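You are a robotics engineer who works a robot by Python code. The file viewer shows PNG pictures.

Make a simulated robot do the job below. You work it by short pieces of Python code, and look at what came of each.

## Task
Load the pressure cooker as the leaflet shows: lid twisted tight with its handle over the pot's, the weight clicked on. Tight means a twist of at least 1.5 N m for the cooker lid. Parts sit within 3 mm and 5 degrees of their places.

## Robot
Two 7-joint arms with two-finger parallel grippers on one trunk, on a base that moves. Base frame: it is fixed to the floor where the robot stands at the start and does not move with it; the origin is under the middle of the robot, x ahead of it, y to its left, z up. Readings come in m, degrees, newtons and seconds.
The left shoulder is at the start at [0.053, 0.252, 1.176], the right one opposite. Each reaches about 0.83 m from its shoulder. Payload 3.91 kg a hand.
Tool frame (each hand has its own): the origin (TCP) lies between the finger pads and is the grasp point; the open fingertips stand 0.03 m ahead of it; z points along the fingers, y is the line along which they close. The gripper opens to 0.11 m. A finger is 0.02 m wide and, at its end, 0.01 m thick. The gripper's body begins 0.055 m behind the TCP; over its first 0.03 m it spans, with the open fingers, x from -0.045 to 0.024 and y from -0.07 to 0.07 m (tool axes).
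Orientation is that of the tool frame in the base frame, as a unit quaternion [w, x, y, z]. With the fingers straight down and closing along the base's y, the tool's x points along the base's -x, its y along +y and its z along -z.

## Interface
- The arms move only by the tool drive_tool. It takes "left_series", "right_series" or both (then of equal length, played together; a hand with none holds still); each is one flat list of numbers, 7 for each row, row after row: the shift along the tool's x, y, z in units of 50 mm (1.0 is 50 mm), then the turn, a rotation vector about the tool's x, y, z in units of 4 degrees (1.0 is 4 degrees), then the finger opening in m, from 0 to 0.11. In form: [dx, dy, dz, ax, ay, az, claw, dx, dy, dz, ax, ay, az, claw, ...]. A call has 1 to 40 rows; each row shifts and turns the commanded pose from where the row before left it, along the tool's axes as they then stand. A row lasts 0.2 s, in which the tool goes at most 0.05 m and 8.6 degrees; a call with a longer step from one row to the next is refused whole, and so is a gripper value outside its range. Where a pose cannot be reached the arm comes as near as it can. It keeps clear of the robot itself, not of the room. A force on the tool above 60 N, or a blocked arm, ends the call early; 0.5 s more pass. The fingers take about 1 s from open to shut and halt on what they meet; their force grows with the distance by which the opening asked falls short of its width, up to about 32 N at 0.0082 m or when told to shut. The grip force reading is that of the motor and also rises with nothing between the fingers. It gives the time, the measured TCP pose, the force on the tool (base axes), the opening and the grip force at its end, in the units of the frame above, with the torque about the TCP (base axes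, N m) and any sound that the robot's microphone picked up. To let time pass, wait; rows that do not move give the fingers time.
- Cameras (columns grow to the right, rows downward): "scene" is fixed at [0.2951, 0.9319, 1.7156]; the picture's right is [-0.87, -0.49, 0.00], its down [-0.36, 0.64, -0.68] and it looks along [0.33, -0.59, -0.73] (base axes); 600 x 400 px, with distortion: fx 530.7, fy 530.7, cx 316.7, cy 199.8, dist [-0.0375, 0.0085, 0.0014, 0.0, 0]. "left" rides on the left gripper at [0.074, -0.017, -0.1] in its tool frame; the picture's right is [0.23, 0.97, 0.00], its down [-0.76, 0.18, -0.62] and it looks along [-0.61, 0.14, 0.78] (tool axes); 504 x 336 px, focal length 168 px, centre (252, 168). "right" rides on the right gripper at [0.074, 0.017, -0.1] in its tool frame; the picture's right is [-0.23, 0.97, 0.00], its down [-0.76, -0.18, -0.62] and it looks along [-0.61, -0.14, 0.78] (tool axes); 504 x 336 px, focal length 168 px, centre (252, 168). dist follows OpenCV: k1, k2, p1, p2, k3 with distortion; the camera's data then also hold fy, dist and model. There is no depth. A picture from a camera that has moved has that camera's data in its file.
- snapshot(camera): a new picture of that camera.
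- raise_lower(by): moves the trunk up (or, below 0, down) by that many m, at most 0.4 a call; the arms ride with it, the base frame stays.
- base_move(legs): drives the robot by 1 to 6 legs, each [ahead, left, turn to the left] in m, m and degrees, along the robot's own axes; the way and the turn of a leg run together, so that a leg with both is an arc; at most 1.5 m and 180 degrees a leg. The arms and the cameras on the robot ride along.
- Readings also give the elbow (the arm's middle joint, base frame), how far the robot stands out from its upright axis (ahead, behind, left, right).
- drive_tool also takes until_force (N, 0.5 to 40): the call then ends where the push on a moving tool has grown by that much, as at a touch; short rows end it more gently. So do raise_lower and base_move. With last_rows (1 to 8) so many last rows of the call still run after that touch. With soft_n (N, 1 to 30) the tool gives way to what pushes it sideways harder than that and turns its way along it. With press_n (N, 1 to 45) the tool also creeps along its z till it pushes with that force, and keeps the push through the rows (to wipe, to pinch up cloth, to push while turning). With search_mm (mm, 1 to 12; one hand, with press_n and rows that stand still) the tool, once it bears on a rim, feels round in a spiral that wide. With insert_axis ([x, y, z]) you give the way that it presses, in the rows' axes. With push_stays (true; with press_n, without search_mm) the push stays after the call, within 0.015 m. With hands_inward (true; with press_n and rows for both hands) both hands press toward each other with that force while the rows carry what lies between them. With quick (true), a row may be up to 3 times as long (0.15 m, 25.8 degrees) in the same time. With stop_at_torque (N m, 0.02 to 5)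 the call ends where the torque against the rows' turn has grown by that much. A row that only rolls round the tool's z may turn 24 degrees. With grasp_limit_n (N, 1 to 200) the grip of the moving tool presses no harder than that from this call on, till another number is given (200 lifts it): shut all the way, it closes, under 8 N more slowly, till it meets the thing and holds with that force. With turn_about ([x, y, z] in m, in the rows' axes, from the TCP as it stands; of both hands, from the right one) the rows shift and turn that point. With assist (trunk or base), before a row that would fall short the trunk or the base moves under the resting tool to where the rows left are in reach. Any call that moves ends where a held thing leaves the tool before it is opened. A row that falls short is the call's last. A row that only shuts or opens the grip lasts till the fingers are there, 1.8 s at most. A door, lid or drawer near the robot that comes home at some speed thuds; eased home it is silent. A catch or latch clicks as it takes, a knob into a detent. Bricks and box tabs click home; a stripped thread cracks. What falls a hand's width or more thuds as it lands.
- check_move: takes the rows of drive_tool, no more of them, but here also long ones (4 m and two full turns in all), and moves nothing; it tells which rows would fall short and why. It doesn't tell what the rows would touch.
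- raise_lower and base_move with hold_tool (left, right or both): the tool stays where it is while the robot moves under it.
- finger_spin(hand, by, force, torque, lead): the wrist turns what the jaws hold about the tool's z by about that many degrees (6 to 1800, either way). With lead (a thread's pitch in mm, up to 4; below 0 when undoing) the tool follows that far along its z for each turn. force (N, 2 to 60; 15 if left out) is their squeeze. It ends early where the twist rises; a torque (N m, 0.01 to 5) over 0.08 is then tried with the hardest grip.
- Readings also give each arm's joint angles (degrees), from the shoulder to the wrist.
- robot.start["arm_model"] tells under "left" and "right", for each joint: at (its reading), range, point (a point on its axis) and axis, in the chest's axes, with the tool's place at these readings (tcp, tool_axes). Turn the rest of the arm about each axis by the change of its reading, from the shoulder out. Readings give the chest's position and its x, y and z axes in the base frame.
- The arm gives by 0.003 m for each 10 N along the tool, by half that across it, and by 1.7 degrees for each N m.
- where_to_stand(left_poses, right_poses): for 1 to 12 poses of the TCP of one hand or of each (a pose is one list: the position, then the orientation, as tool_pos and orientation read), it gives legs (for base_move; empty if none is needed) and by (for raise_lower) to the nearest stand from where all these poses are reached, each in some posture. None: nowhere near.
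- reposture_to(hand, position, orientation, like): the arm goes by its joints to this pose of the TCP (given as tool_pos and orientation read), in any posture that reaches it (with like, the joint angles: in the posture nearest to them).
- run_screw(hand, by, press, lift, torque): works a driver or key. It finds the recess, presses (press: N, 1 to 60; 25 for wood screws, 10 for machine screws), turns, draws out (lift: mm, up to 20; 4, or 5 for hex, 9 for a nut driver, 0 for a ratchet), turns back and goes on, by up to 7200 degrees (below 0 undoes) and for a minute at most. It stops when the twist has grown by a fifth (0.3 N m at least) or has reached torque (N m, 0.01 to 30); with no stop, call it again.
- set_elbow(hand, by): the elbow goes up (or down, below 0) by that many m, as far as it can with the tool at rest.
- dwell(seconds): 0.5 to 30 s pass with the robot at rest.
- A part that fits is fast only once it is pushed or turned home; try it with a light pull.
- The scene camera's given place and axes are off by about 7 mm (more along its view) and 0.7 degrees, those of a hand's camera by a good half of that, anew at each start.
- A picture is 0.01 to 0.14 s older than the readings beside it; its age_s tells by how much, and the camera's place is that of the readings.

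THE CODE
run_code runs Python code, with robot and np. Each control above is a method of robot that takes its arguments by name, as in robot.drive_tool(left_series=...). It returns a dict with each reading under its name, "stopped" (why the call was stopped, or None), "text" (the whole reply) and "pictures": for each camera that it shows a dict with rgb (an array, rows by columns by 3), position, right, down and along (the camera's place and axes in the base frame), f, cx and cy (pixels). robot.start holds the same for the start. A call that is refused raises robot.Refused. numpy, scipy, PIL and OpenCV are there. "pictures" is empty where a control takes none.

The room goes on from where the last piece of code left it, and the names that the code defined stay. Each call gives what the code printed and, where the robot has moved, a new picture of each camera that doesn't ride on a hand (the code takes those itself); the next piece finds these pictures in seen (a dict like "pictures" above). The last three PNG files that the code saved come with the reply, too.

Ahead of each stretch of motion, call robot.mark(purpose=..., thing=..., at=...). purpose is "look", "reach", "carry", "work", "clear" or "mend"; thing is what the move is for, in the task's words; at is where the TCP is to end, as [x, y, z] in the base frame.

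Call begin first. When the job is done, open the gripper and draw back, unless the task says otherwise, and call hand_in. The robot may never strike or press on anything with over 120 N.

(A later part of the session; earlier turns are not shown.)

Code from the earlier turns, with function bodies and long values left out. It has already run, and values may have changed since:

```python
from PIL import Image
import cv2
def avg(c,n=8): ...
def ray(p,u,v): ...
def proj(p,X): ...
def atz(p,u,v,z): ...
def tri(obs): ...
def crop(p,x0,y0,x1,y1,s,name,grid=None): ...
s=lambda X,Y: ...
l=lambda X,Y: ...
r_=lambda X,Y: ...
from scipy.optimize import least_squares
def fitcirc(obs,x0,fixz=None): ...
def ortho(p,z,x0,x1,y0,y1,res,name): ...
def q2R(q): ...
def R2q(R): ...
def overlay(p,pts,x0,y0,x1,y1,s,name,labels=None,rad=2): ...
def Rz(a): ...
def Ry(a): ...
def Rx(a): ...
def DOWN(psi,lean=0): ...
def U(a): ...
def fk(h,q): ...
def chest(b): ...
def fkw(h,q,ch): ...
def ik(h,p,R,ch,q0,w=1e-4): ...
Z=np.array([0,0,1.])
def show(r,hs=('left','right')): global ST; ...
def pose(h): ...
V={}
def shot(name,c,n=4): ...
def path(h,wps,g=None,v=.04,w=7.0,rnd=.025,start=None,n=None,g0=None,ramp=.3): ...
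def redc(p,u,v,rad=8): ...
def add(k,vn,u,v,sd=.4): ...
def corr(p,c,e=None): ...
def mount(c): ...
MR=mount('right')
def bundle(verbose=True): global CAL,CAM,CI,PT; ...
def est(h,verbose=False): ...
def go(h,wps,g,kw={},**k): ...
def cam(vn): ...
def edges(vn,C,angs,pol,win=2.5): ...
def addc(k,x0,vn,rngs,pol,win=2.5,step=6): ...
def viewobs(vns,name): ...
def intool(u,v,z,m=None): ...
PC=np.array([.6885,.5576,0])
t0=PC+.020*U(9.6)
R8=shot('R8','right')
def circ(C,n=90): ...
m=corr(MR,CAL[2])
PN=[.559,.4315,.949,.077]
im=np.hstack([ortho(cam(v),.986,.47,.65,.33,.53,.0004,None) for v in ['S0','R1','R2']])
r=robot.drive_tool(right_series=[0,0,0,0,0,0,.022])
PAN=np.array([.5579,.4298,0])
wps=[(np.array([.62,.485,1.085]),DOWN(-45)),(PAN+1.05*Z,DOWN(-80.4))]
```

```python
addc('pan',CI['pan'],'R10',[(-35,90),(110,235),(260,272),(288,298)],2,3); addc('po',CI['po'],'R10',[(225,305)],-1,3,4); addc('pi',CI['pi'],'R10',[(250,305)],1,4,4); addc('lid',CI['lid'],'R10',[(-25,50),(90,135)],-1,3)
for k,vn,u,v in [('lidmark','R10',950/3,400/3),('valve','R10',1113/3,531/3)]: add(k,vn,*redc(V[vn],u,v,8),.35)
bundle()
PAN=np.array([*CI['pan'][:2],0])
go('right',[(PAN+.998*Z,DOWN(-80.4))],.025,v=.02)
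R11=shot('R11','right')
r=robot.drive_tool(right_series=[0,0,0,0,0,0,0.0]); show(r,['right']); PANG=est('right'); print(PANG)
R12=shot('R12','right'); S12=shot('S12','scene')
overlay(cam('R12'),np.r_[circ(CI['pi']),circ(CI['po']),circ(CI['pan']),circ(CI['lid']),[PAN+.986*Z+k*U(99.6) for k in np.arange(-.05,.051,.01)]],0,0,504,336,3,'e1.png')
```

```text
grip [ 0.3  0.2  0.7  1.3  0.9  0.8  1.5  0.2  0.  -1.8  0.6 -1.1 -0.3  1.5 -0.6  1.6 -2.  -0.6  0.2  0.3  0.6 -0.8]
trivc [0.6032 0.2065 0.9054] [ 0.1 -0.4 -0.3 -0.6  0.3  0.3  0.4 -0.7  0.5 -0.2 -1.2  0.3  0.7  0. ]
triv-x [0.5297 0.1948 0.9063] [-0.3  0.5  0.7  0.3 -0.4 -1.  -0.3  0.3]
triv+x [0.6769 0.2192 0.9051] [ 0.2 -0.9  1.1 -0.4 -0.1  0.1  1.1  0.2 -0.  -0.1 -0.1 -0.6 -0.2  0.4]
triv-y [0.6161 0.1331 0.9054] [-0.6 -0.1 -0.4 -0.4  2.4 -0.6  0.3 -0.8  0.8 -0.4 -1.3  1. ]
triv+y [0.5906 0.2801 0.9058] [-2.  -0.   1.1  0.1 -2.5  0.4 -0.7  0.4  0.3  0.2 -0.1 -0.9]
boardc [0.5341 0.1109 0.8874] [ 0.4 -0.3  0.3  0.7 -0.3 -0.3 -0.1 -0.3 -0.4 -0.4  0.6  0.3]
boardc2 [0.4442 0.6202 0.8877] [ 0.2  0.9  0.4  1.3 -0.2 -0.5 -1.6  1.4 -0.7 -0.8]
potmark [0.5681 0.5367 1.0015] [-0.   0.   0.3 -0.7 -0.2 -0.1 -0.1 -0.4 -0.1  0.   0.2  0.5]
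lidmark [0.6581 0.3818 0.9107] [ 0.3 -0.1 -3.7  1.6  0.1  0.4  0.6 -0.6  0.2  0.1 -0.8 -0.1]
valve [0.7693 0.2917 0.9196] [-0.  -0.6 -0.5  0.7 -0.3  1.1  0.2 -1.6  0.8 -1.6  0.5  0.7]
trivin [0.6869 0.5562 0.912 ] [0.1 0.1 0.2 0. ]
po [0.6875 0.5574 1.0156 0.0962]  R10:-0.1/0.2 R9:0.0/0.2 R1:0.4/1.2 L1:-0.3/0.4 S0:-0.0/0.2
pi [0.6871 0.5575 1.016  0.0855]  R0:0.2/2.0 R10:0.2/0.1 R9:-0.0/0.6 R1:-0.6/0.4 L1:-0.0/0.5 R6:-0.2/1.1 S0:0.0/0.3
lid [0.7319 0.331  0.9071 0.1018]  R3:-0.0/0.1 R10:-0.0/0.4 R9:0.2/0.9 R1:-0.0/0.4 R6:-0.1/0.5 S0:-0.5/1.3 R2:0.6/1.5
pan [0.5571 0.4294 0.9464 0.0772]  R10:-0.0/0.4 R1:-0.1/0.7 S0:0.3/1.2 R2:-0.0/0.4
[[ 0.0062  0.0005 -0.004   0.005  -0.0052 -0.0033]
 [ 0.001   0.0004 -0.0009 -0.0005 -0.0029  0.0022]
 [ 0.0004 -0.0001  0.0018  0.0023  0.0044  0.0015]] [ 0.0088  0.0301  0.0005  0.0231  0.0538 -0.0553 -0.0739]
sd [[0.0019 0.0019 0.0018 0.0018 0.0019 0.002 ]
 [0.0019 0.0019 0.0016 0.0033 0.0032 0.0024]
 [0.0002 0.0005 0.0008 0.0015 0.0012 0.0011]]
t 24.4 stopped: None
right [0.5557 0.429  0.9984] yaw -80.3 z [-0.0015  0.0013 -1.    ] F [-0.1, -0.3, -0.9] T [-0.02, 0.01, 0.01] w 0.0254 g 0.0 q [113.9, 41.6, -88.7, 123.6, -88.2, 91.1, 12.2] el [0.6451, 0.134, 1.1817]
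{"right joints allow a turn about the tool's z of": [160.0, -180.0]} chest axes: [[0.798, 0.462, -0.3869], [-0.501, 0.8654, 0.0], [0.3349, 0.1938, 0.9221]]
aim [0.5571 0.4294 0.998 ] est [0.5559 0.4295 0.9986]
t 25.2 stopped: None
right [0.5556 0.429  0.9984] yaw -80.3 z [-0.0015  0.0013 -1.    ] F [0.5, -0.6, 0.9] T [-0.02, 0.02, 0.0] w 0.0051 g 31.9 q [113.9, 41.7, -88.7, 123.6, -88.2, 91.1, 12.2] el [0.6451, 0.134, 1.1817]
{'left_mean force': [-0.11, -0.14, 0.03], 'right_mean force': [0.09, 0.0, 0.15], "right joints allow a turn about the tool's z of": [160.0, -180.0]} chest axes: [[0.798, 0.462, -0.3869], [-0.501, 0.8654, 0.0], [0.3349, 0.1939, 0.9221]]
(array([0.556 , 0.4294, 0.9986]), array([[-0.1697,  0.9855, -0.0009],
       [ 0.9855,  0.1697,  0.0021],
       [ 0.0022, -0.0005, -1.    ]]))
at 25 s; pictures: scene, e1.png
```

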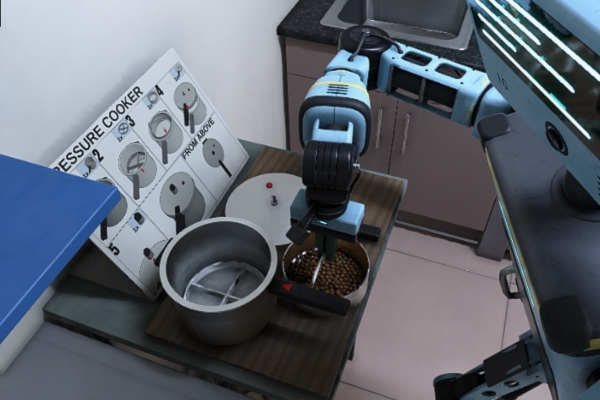

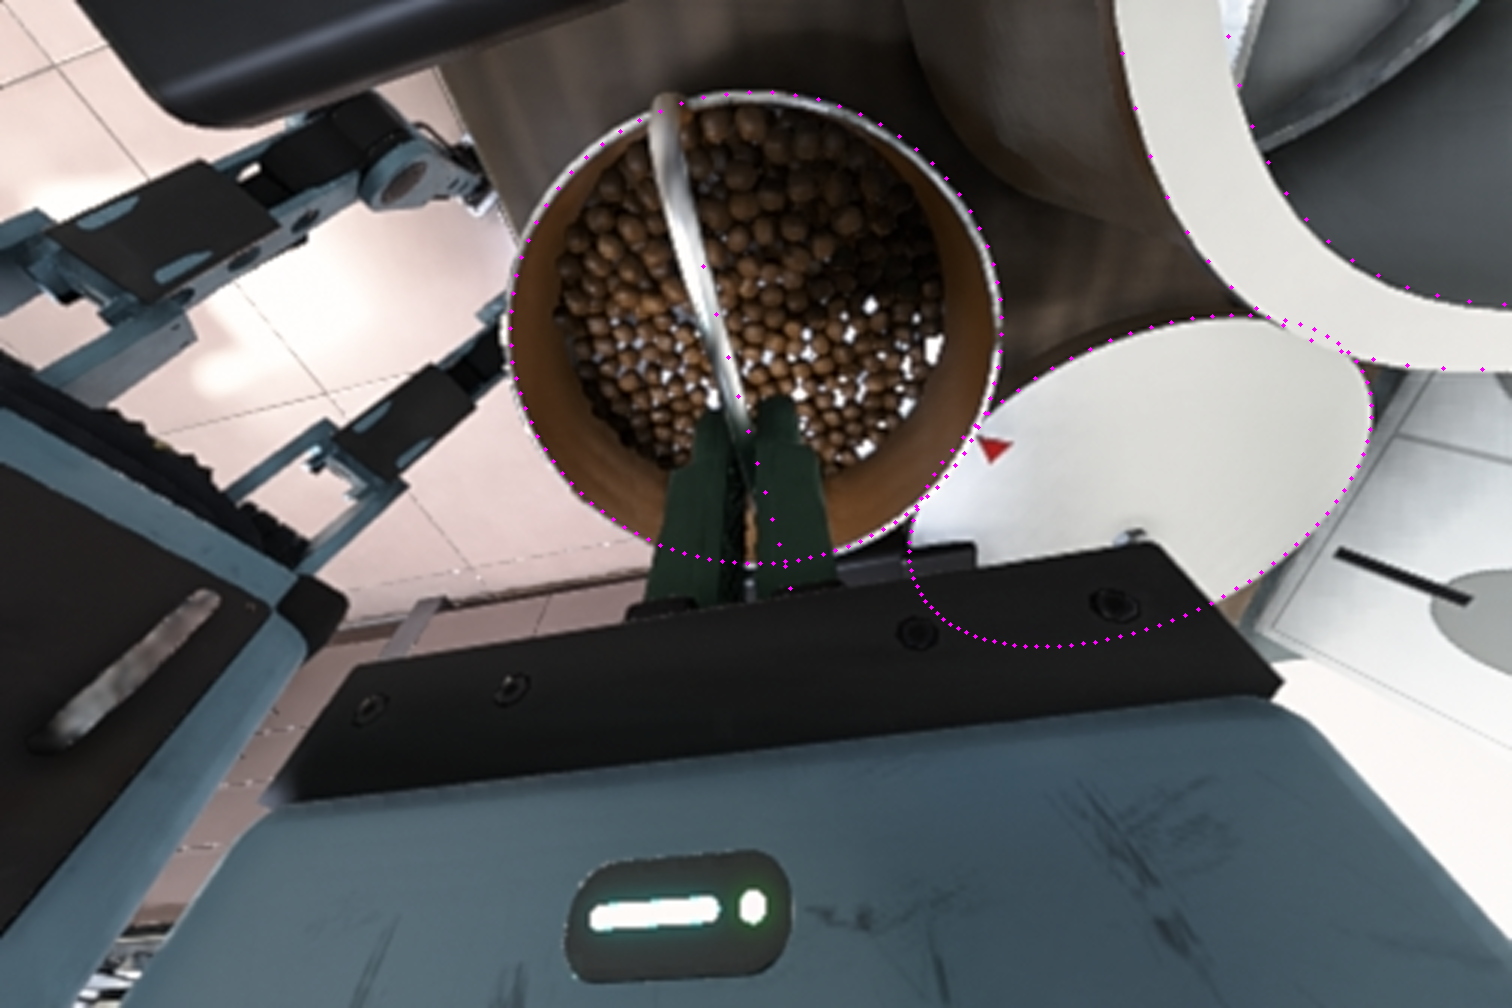

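```python
PC=np.array([.6873,.5574,0])
robot.mark(purpose='carry',thing='inner pan',at=[.687,.557,1.023])
Rp=DOWN(-80.4)
wps=[(np.array([.553,.425,1.05]),Rp),(np.array([.553,.425,1.165]),Rp),(PC-.02*U(45)+1.162*Z,Rp),(PC+1.148*Z,Rp)]
rows=path('right',wps,g=0,g0=0,v=.025); t=robot.check_move(right_series=rows)['text']; print(len(rows)//7,t)
if 'every row' in t:
    go('right',wps,0,g0=0,v=.025)
    R13=shot('R13','right'); S13=shot('S13','scene'); L13=shot('L13','left')
    crop(R13,0,0,504,336,3,'e1.png'); crop(S13,120,100,400,370,5,'e2.png')
```

```text
17 every row is in reach
t 29.0 stopped: None
right [0.6884 0.5606 1.1457] yaw -80.5 z [-0.0011 -0.0043 -1.    ] F [-0.2, 0.2, -2.9] T [-0.01, 0.01, 0.01] w 0.0051 g 31.8 q [129.1, 17.1, -89.6, 67.6, -77.2, 101.1, -17.7] el [0.6137, 0.2676, 1.2705]
{"right joints allow a turn about the tool's z of": [210.0, -150.0]} chest axes: [[0.7998, 0.463, -0.3821], [-0.501, 0.8654, 0.0], [0.3307, 0.1915, 0.9241]]
aim [0.6873 0.5574 1.148 ] est [0.6882 0.5603 1.1457]
at 29 s; pictures: scene, e1.png, e2.png
```

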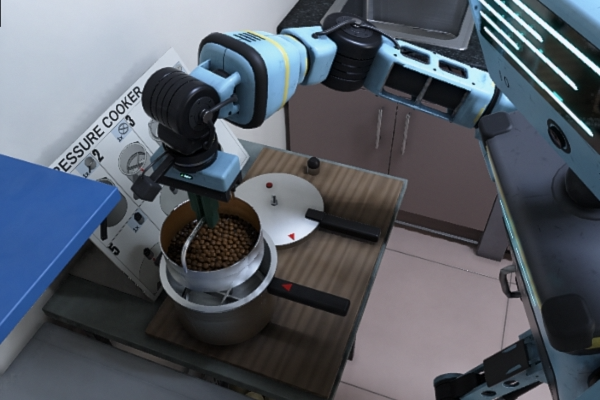

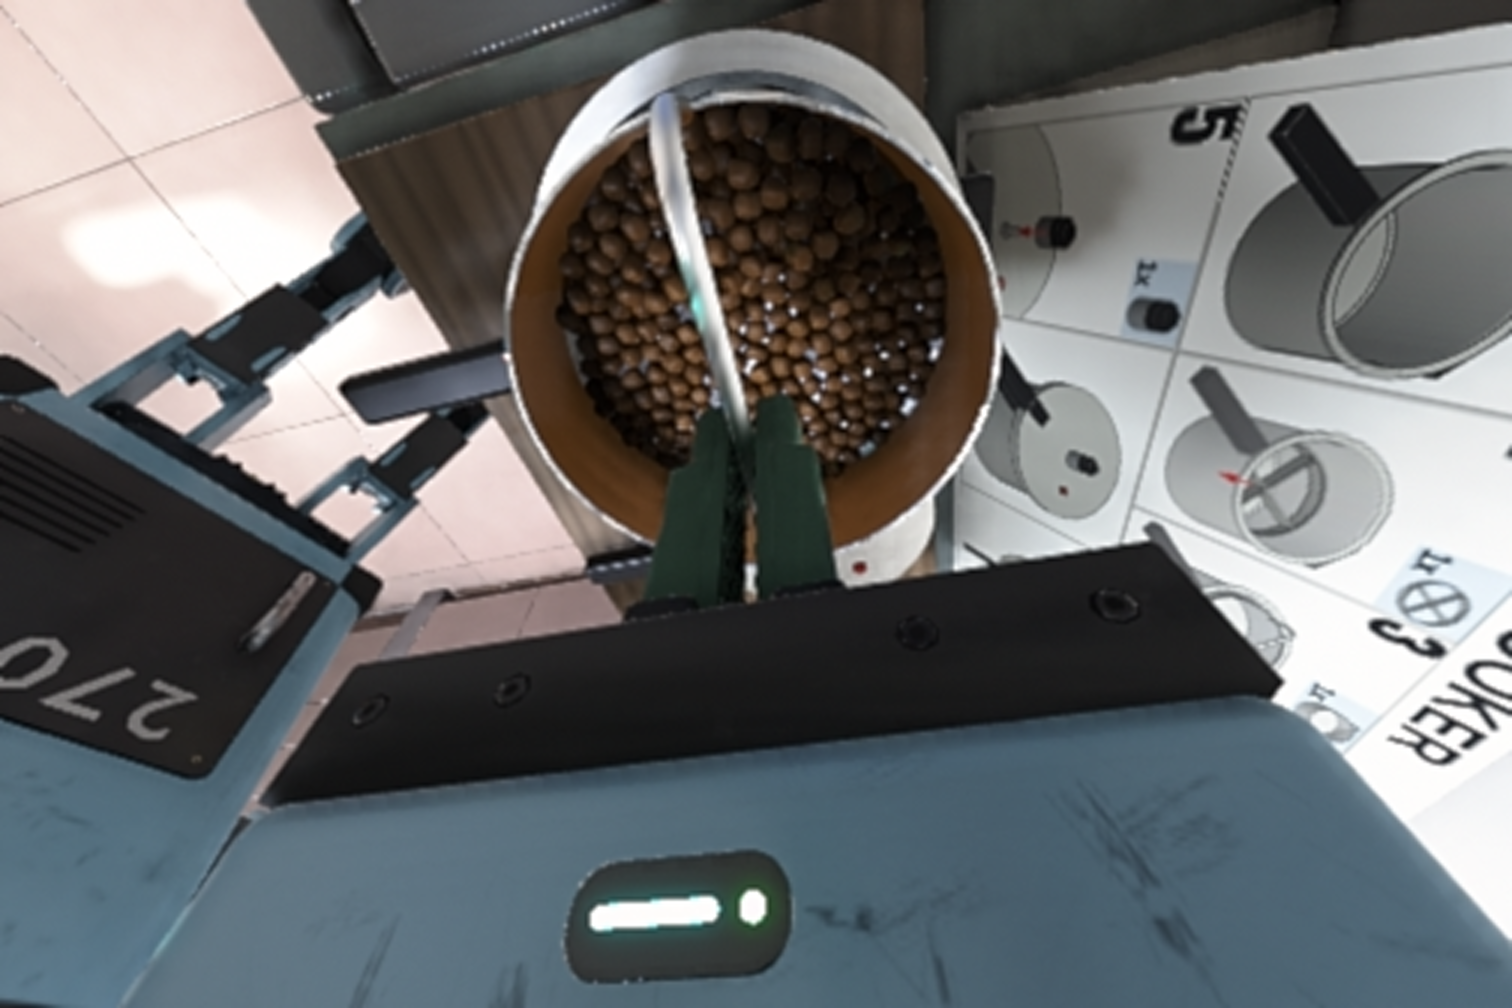

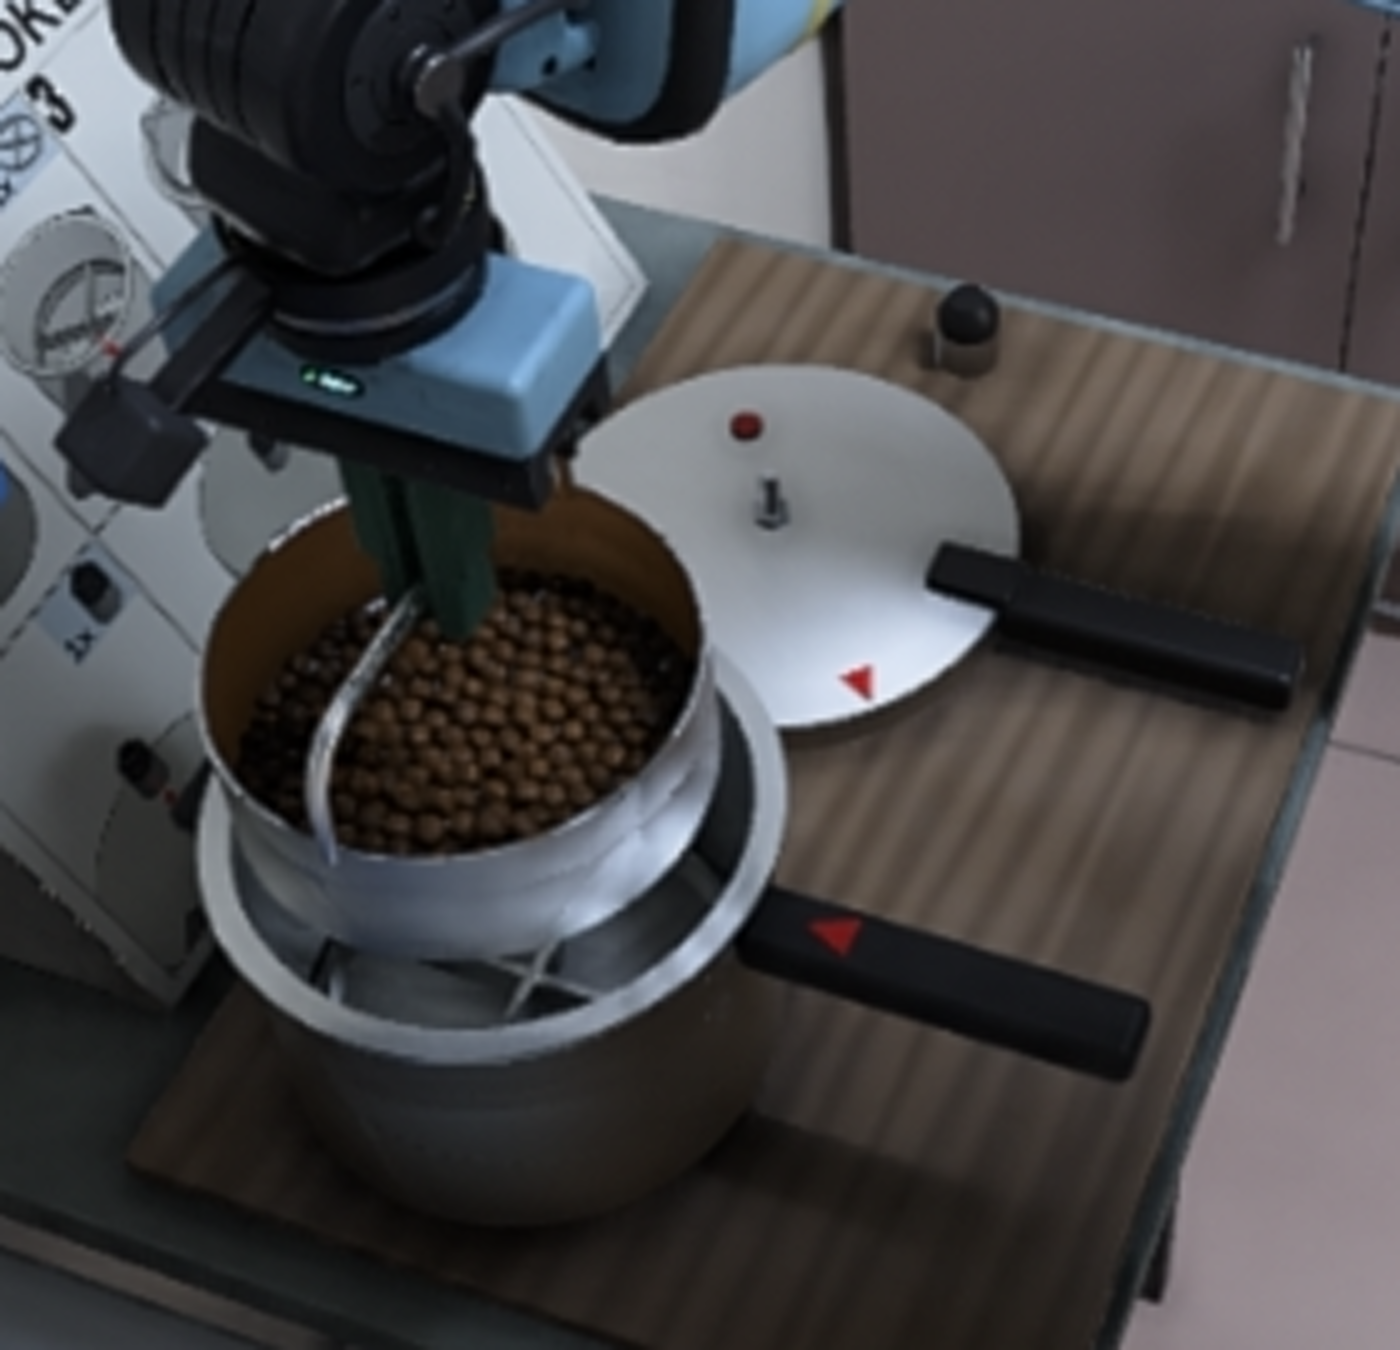

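```python
go('right',[(PC+1.13*Z,Rp),(PC+1.033*Z,Rp)],0,g0=0,v=.018,rnd=.01)
R14=shot('R14','right'); S14=shot('S14','scene')
def fitv(vn,C,rngs,pol,win=3,step=4,fixr=False):
    C=np.array(C,float)
    for it in range(2):
        E=edges(vn,C,np.concatenate([np.arange(a,b,step) for a,b in rngs]),pol,win)
        P=np.array([atz(cam(vn),u,v,C[2])[:2] for u,v in E])
        r=least_squares(lambda x:np.r_[np.linalg.norm(P-x[:2],axis=1)-x[2],(x[2]-C[3])*(100 if fixr else 0)],[C[0],C[1],C[3]],loss='soft_l1',f_scale=.0003)
        C=np.array([r.x[0],r.x[1],C[2],r.x[2]])
    return C,len(P),round(float(np.median(np.abs(r.fun)))*1e3,2)
zp=est('right')[0][2]-.0522
print('pan',fitv('R14',[*PC[:2],zp,.0772],[(-60,90),(110,255)],2,4)); print('pot',fitv('R14',CI['pi'],[(-20,80),(120,220)],1))
print('pan S',fitv('S14',[*PC[:2],zp,.0772],[(-30,50),(190,250)],2))
for v,b in [('R14',(0,0,504,336,3)),('S14',(140,170,300,340,7))]: overlay(cam(v),np.r_[circ(CI['pi']),circ(CI['po']),circ([*PC[:2],zp,.0772])],*b,v+'.png')
```

```text
t 31.1 stopped: None
right [0.688  0.5556 1.0349] yaw -80.5 z [ 0.0002 -0.0028 -1.    ] F [0.1, -0.3, -2.1] T [-0.03, 0.0, 0.01] w 0.0051 g 31.6 q [121.3, 20.6, -94.8, 75.9, -81.9, 90.4, -14.3] el [0.6347, 0.2519, 1.2213]
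{"right joints allow a turn about the tool's z of": [190.0, -150.0]} chest axes: [[0.7978, 0.4619, -0.3874], [-0.501, 0.8654, 0.0], [0.3353, 0.1941, 0.9219]]
aim [0.6873 0.5574 1.033 ] est [0.6885 0.5558 1.0352]
pan (array([0.6889, 0.5553, 0.983 , 0.077 ]), 70, 0.15)
pot (array([0.6874, 0.5587, 1.016 , 0.0839]), 50, 0.03)
pan S (array([0.6897, 0.5546, 0.983 , 0.0771]), 34, 0.24)
at 31 s; pictures: scene, R14.png, S14.png
```

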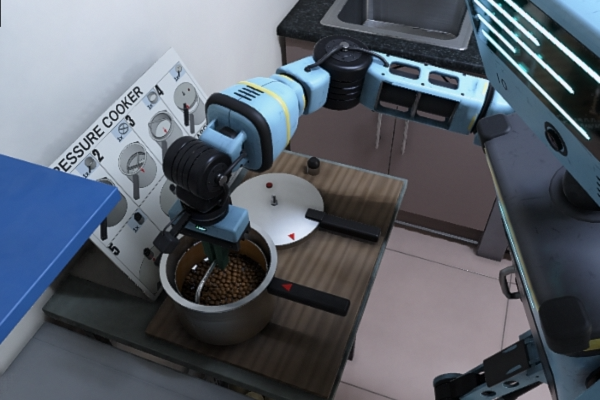

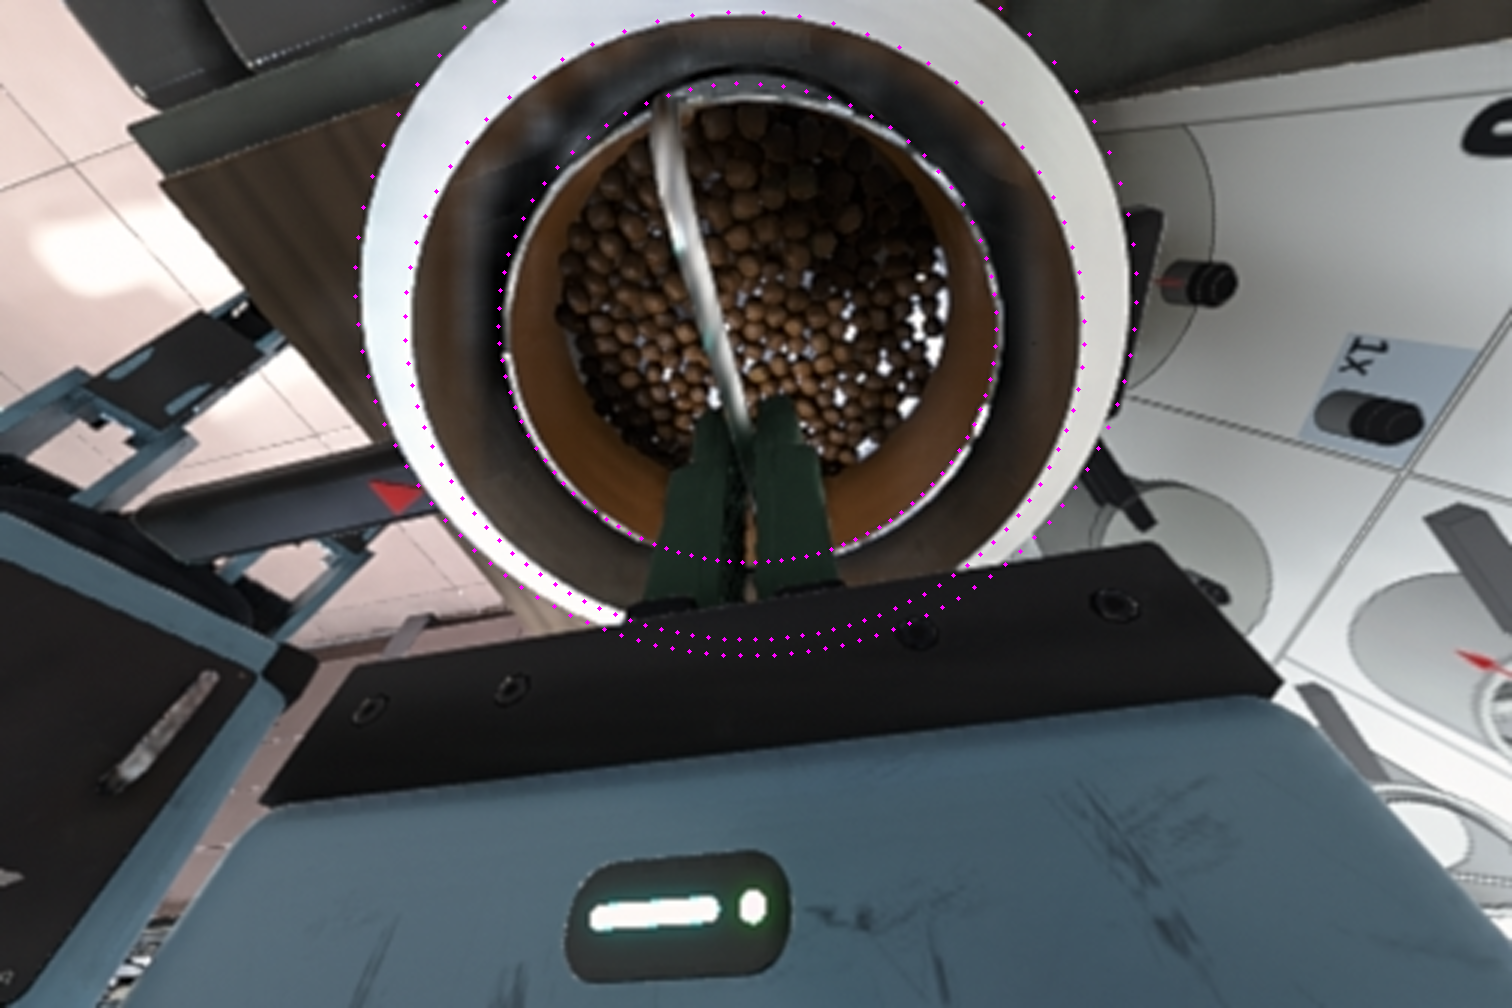

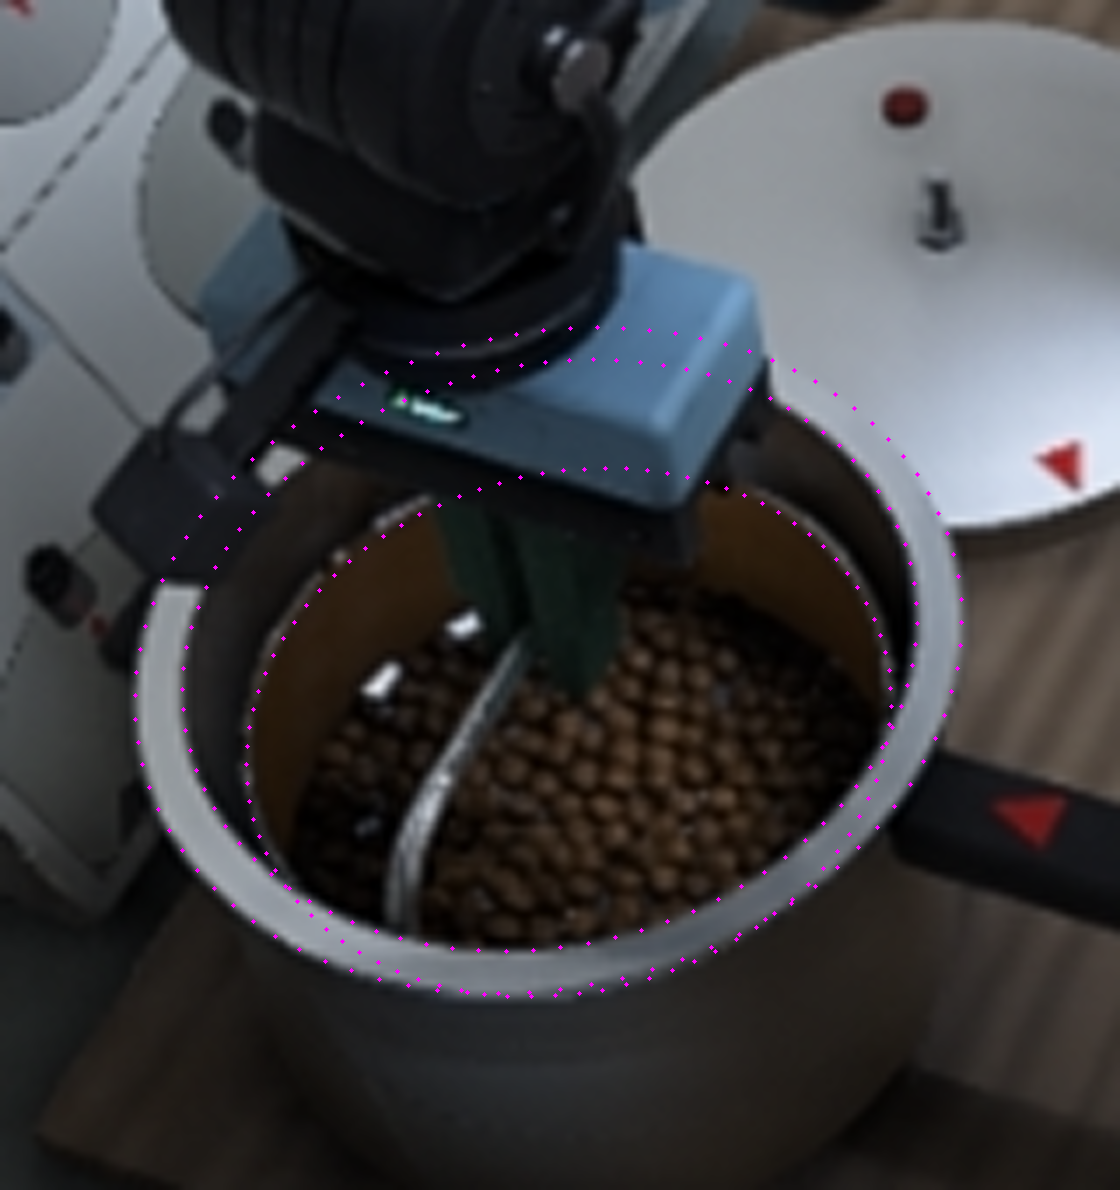

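```python
def wrow(h,d,g,rot=(0,0,0)):
    R=pose(h)[1]; return list(map(float,R.T@np.array(d)/.05))+list(map(float,R.T@np.array(rot)/4))+[g]
rows=wrow('right',[-.0008,.00115,-.002],0)*2+wrow('right',[0,0,-.002],0)*8
r=robot.drive_tool(right_series=rows,until_force=4); show(r,['right']); print(est('right')[0])
R15=shot('R15','right'); S15=shot('S15','scene')
zp=est('right')[0][2]-.0522
print('pan',fitv('R15',[*PC[:2],zp,.0772],[(-60,90),(110,255)],2,4)); print('pot',fitv('R15',[*PC[:2],1.015,.085],[(-20,80),(120,220)],1))
print('pan S',fitv('S15',[*PC[:2],zp,.0772],[(-30,50),(200,250)],2))
```

```text
t 33.6 stopped: stopped in row 10 (right hand): the force on the tool changed by as much as was asked; the commanded pose now lies on the row's line, as far along as the tool got
right [0.6851 0.559  1.0197] yaw -80.5 z [ 0.0002 -0.0028 -1.    ] F [-0.3, -0.3, -2.5] T [0.05, 0.01, 0.0] w 0.0051 g 31.8 q [119.9, 20.5, -95.3, 76.4, -83.0, 89.0, -13.8] el [0.633, 0.2558, 1.2112]
{"right joints allow a turn about the tool's z of": [190.0, -150.0], 'stopped in row 10 (right hand)': "the force on the tool changed by as much as was asked; the commanded pose now lies on the row's line, as far along as the tool got"} stopped in row 10 (right hand): the force on the tool changed by as much as was asked; the commanded pose now lies on the row's line, as far along as the tool got
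[0.6864 0.5577 1.0198]
pan (array([0.6867, 0.5558, 0.9676, 0.077 ]), 70, 0.11)
pot (array([0.6877, 0.5557, 1.015 , 0.0859]), 50, 0.1)
pan S (array([0.6858, 0.558 , 0.9676, 0.0771]), 31, 0.2)
at 34 s; pictures: scene
```

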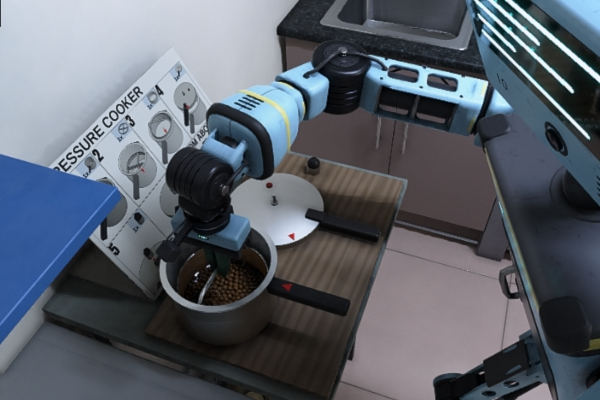

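```python
r=robot.drive_tool(right_series=wrow('right',[0,0,-.001],0)+[0]*14); show(r,['right'])
if r['right_mean force'][2]>-1.2:
    robot.mark(purpose='clear',thing='inner pan',at=[.687,.557,1.08])
    r=robot.drive_tool(right_series=[0,0,0,0,0,0,.03]); show(r,['right'])
R16=shot('R16','right'); S16=shot('S16','scene',8)
print('pan',fitv('R16',[*PC[:2],zp,.0772],[(-60,90),(110,255)],2,4)); print('pot',fitv('R16',[*PC[:2],1.015,.085],[(-20,80),(120,220)],1))
print('pan S',fitv('S16',[*PC[:2],zp,.0772],[(-30,50),(200,250)],2))
def orthoL(vn,c,ang,z,r0,r1,w,res=.0002):
    """plan view along a handle: columns r (from the centre c along ang), rows sideways"""
    p=cam(vn); rs=np.arange(r0,r1,res); ws=np.arange(w,-w,-res); Rr,W=np.meshgrid(rs,ws)
    P=np.array([c[0],c[1],z])+Rr.ravel()[:,None]*U(ang)+W.ravel()[:,None]*U(ang+90)
    uv=proj(p,P).astype(np.float32)-.5
    im=cv2.remap(((p['rgb']/255.)**.55*255).astype(np.uint8),uv[:,0].reshape(W.shape),uv[:,1].reshape(W.shape),cv2.INTER_CUBIC)
    for r in np.arange(r0,r1,.01):
        for ww in np.arange(-w,w,.01): cv2.circle(im,(int(round((r-r0)/res)),int(round((w-ww)/res))),1,(255,255,0) if abs(ww)>1e-6 else (255,0,0),-1)
        cv2.putText(im,'%d'%round(r*1000),(int((r-r0)/res)-10,12),0,.4,(0,255,0),1)
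    cv2.putText(im,vn,(5,40),0,.7,(255,0,0),2); return im
LCc=CI['lid']
Image.fromarray(np.vstack([orthoL(v,LCc,189.6,.919,-.03,.25,.03) for v in ['R2','R3','R4','S13']])).save('e1.png')
Image.fromarray(np.vstack([orthoL(v,PC,189.6,1.0015,.05,.25,.03) for v in ['R1','R13','L1','S13']])).save('e2.png')
```

```text
t 34.3 stopped: None
right [0.6854 0.5563 1.0197] yaw -80.6 z [-0.0013 -0.0015 -1.    ] F [-0.7, 1.0, 0.2] T [0.03, 0.0, 0.0] w 0.0051 g 31.8 q [119.8, 20.7, -95.3, 76.9, -83.0, 89.0, -13.7] el [0.6312, 0.2546, 1.2108]
{'left_mean force': [0.24, 0.27, -0.64], 'right_mean force': [0.23, 0.95, -0.76], "right joints allow a turn about the tool's z of": [190.0, -150.0]} chest axes: [[0.7979, 0.462, -0.3872], [-0.5011, 0.8654, -0.0001], [0.3351, 0.1941, 0.922]]
t 35.1 stopped: None
right [0.685  0.5572 1.0189] yaw -80.6 z [-0.0013 -0.0015 -1.    ] F [0.0, 0.1, -0.5] T [0.02, -0.01, 0.03] w 0.0299 g 0.2 q [119.7, 20.7, -95.3, 76.9, -83.0, 88.9, -13.7] el [0.6362, 0.2542, 1.2104]
{'left_mean force': [0.16, 0.08, -0.01], 'right_mean force': [0.01, 0.24, -0.08], "right joints allow a turn about the tool's z of": [190.0, -150.0]} chest axes: [[0.7979, 0.4619, -0.3872], [-0.501, 0.8654, 0.0], [0.3351, 0.194, 0.922]]
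pan (array([0.6839, 0.5582, 0.9676, 0.0768]), 64, 0.07)
pot (array([0.6859, 0.5589, 1.015 , 0.0857]), 50, 0.03)
pan S (array([0.6855, 0.5563, 0.9676, 0.0766]), 28, 0.2)
at 35 s; pictures: scene, e1.png, e2.png
```

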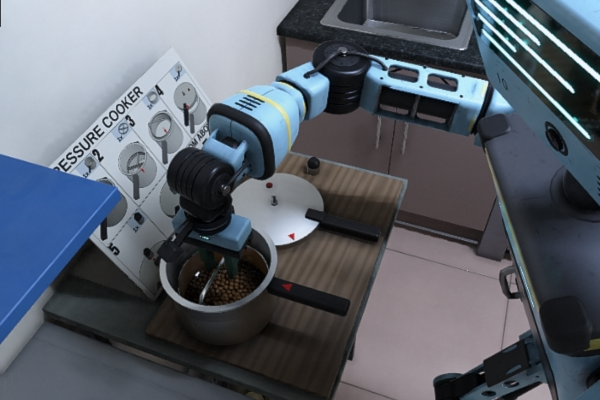

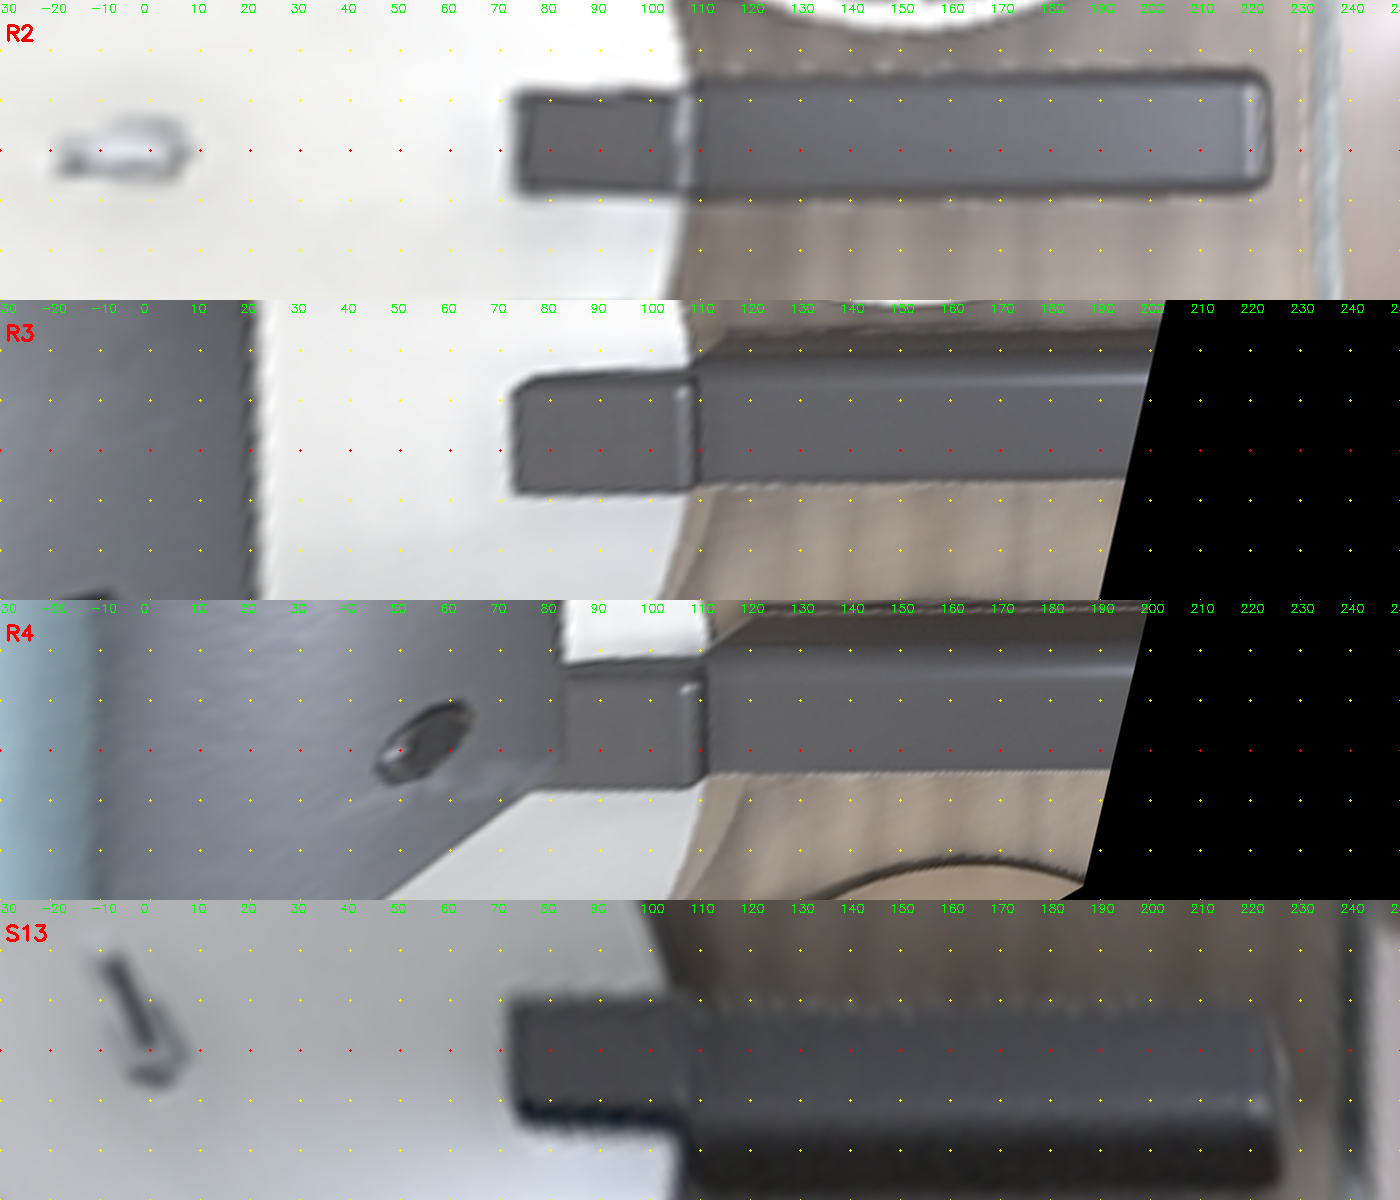

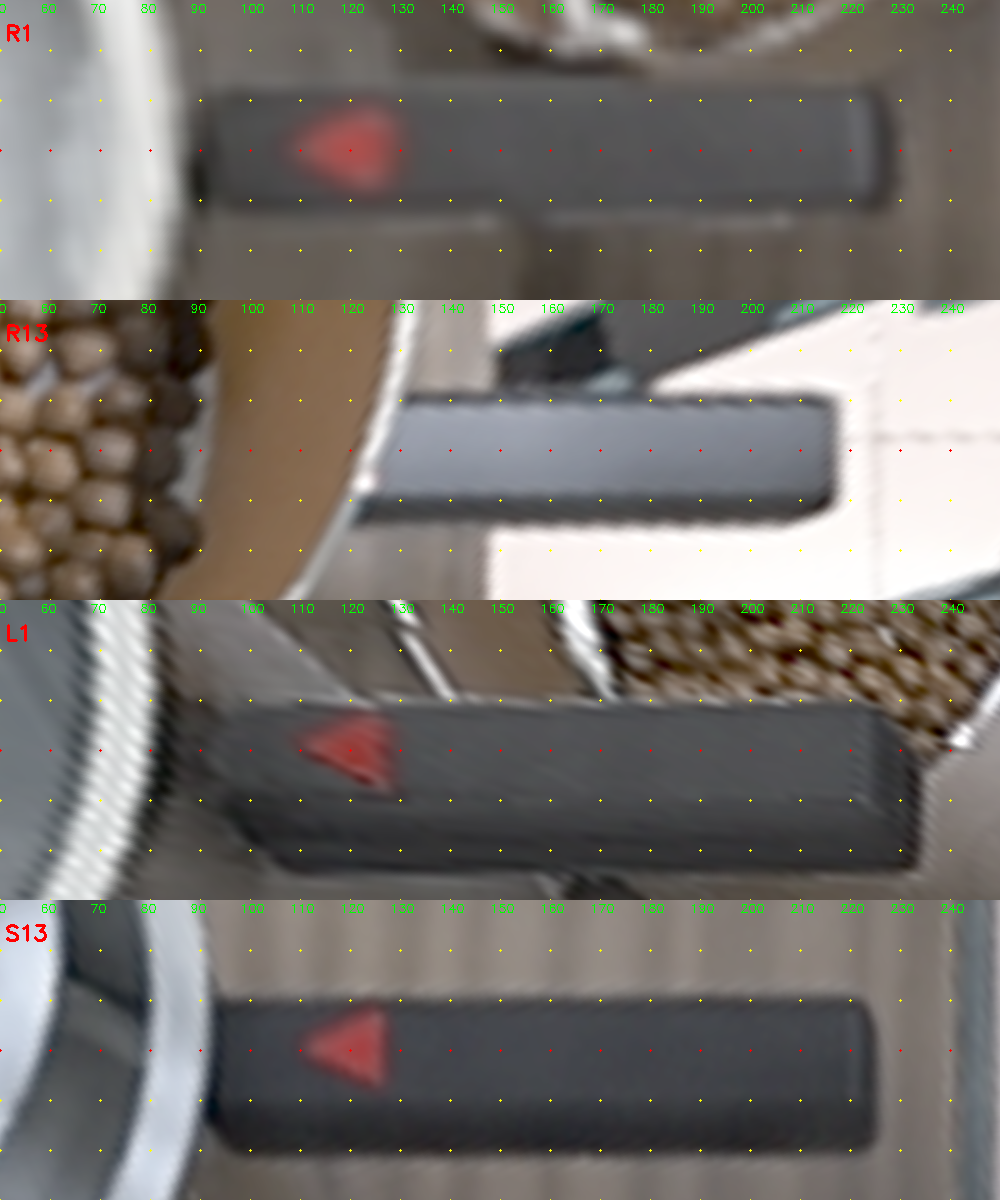

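```python
print('pot S in',fitv('S16',[*PC[:2],1.0158,.085],[(45,260)],1),'out',fitv('S16',[*PC[:2],1.0158,.096],[(45,100),(160,178),(205,240)],-1))
print('pot S0 in',fitv('S1',[*PC[:2],1.0158,.085],[(0,360)],1))
for z in [.966,.968,.970]:
    print(z,'pan S',fitv('S16',[.6855,.5563,z,.0772],[(-10,55),(205,265)],2,2,2),'R',fitv('R16',[*PC[:2],z,.0772],[(-60,90),(110,255)],2,4))
for z in [1.014,1.016,1.018]: print(z,'pot',fitv('R16',[*PC[:2],z,.085],[(-20,80),(120,220)],1,4),fitv('R16',[*PC[:2],z,.096],[(-5,60),(130,220)],-1,4))
for v,b in [('R16',(0,0,504,336,3)),('S16',(150,200,290,320,10))]: overlay(cam(v),np.r_[circ(CI['pi']),circ(CI['po']),circ([*PC[:2],.968,.0772])],*b,v+'.png')
```

```text
pot S in (array([0.6873, 0.5575, 1.0158, 0.0855]), 54, 0.16) out (array([0.6873, 0.5577, 1.0158, 0.096 ]), 26, 0.01)
pot S0 in (array([0.6873, 0.5575, 1.0158, 0.0856]), 90, 0.02)
0.966 pan S (array([0.6862, 0.5557, 0.966 , 0.0769]), 57, 0.19) R (array([0.6839, 0.5574, 0.966 , 0.0777]), 64, 0.1)
0.968 pan S (array([0.6851, 0.5567, 0.968 , 0.0767]), 57, 0.2) R (array([0.6839, 0.5584, 0.968 , 0.0766]), 64, 0.09)
0.97 pan S (array([0.6841, 0.5577, 0.97  , 0.0765]), 57, 0.2) R (array([0.684 , 0.5594, 0.97  , 0.0756]), 64, 0.07)
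1.014 pot (array([0.6858, 0.5582, 1.014 , 0.0865]), 50, 0.03) (array([0.6857, 0.5577, 1.014 , 0.0972]), 39, 0.06)
1.016 pot (array([0.6859, 0.5597, 1.016 , 0.0848]), 50, 0.03) (array([0.6858, 0.5592, 1.016 , 0.0954]), 39, 0.05)
1.018 pot (array([0.686 , 0.5612, 1.018 , 0.0831]), 50, 0.03) (array([0.6859, 0.5606, 1.018 , 0.0934]), 39, 0.04)
at 35 s; pictures: R16.png, S16.png
```

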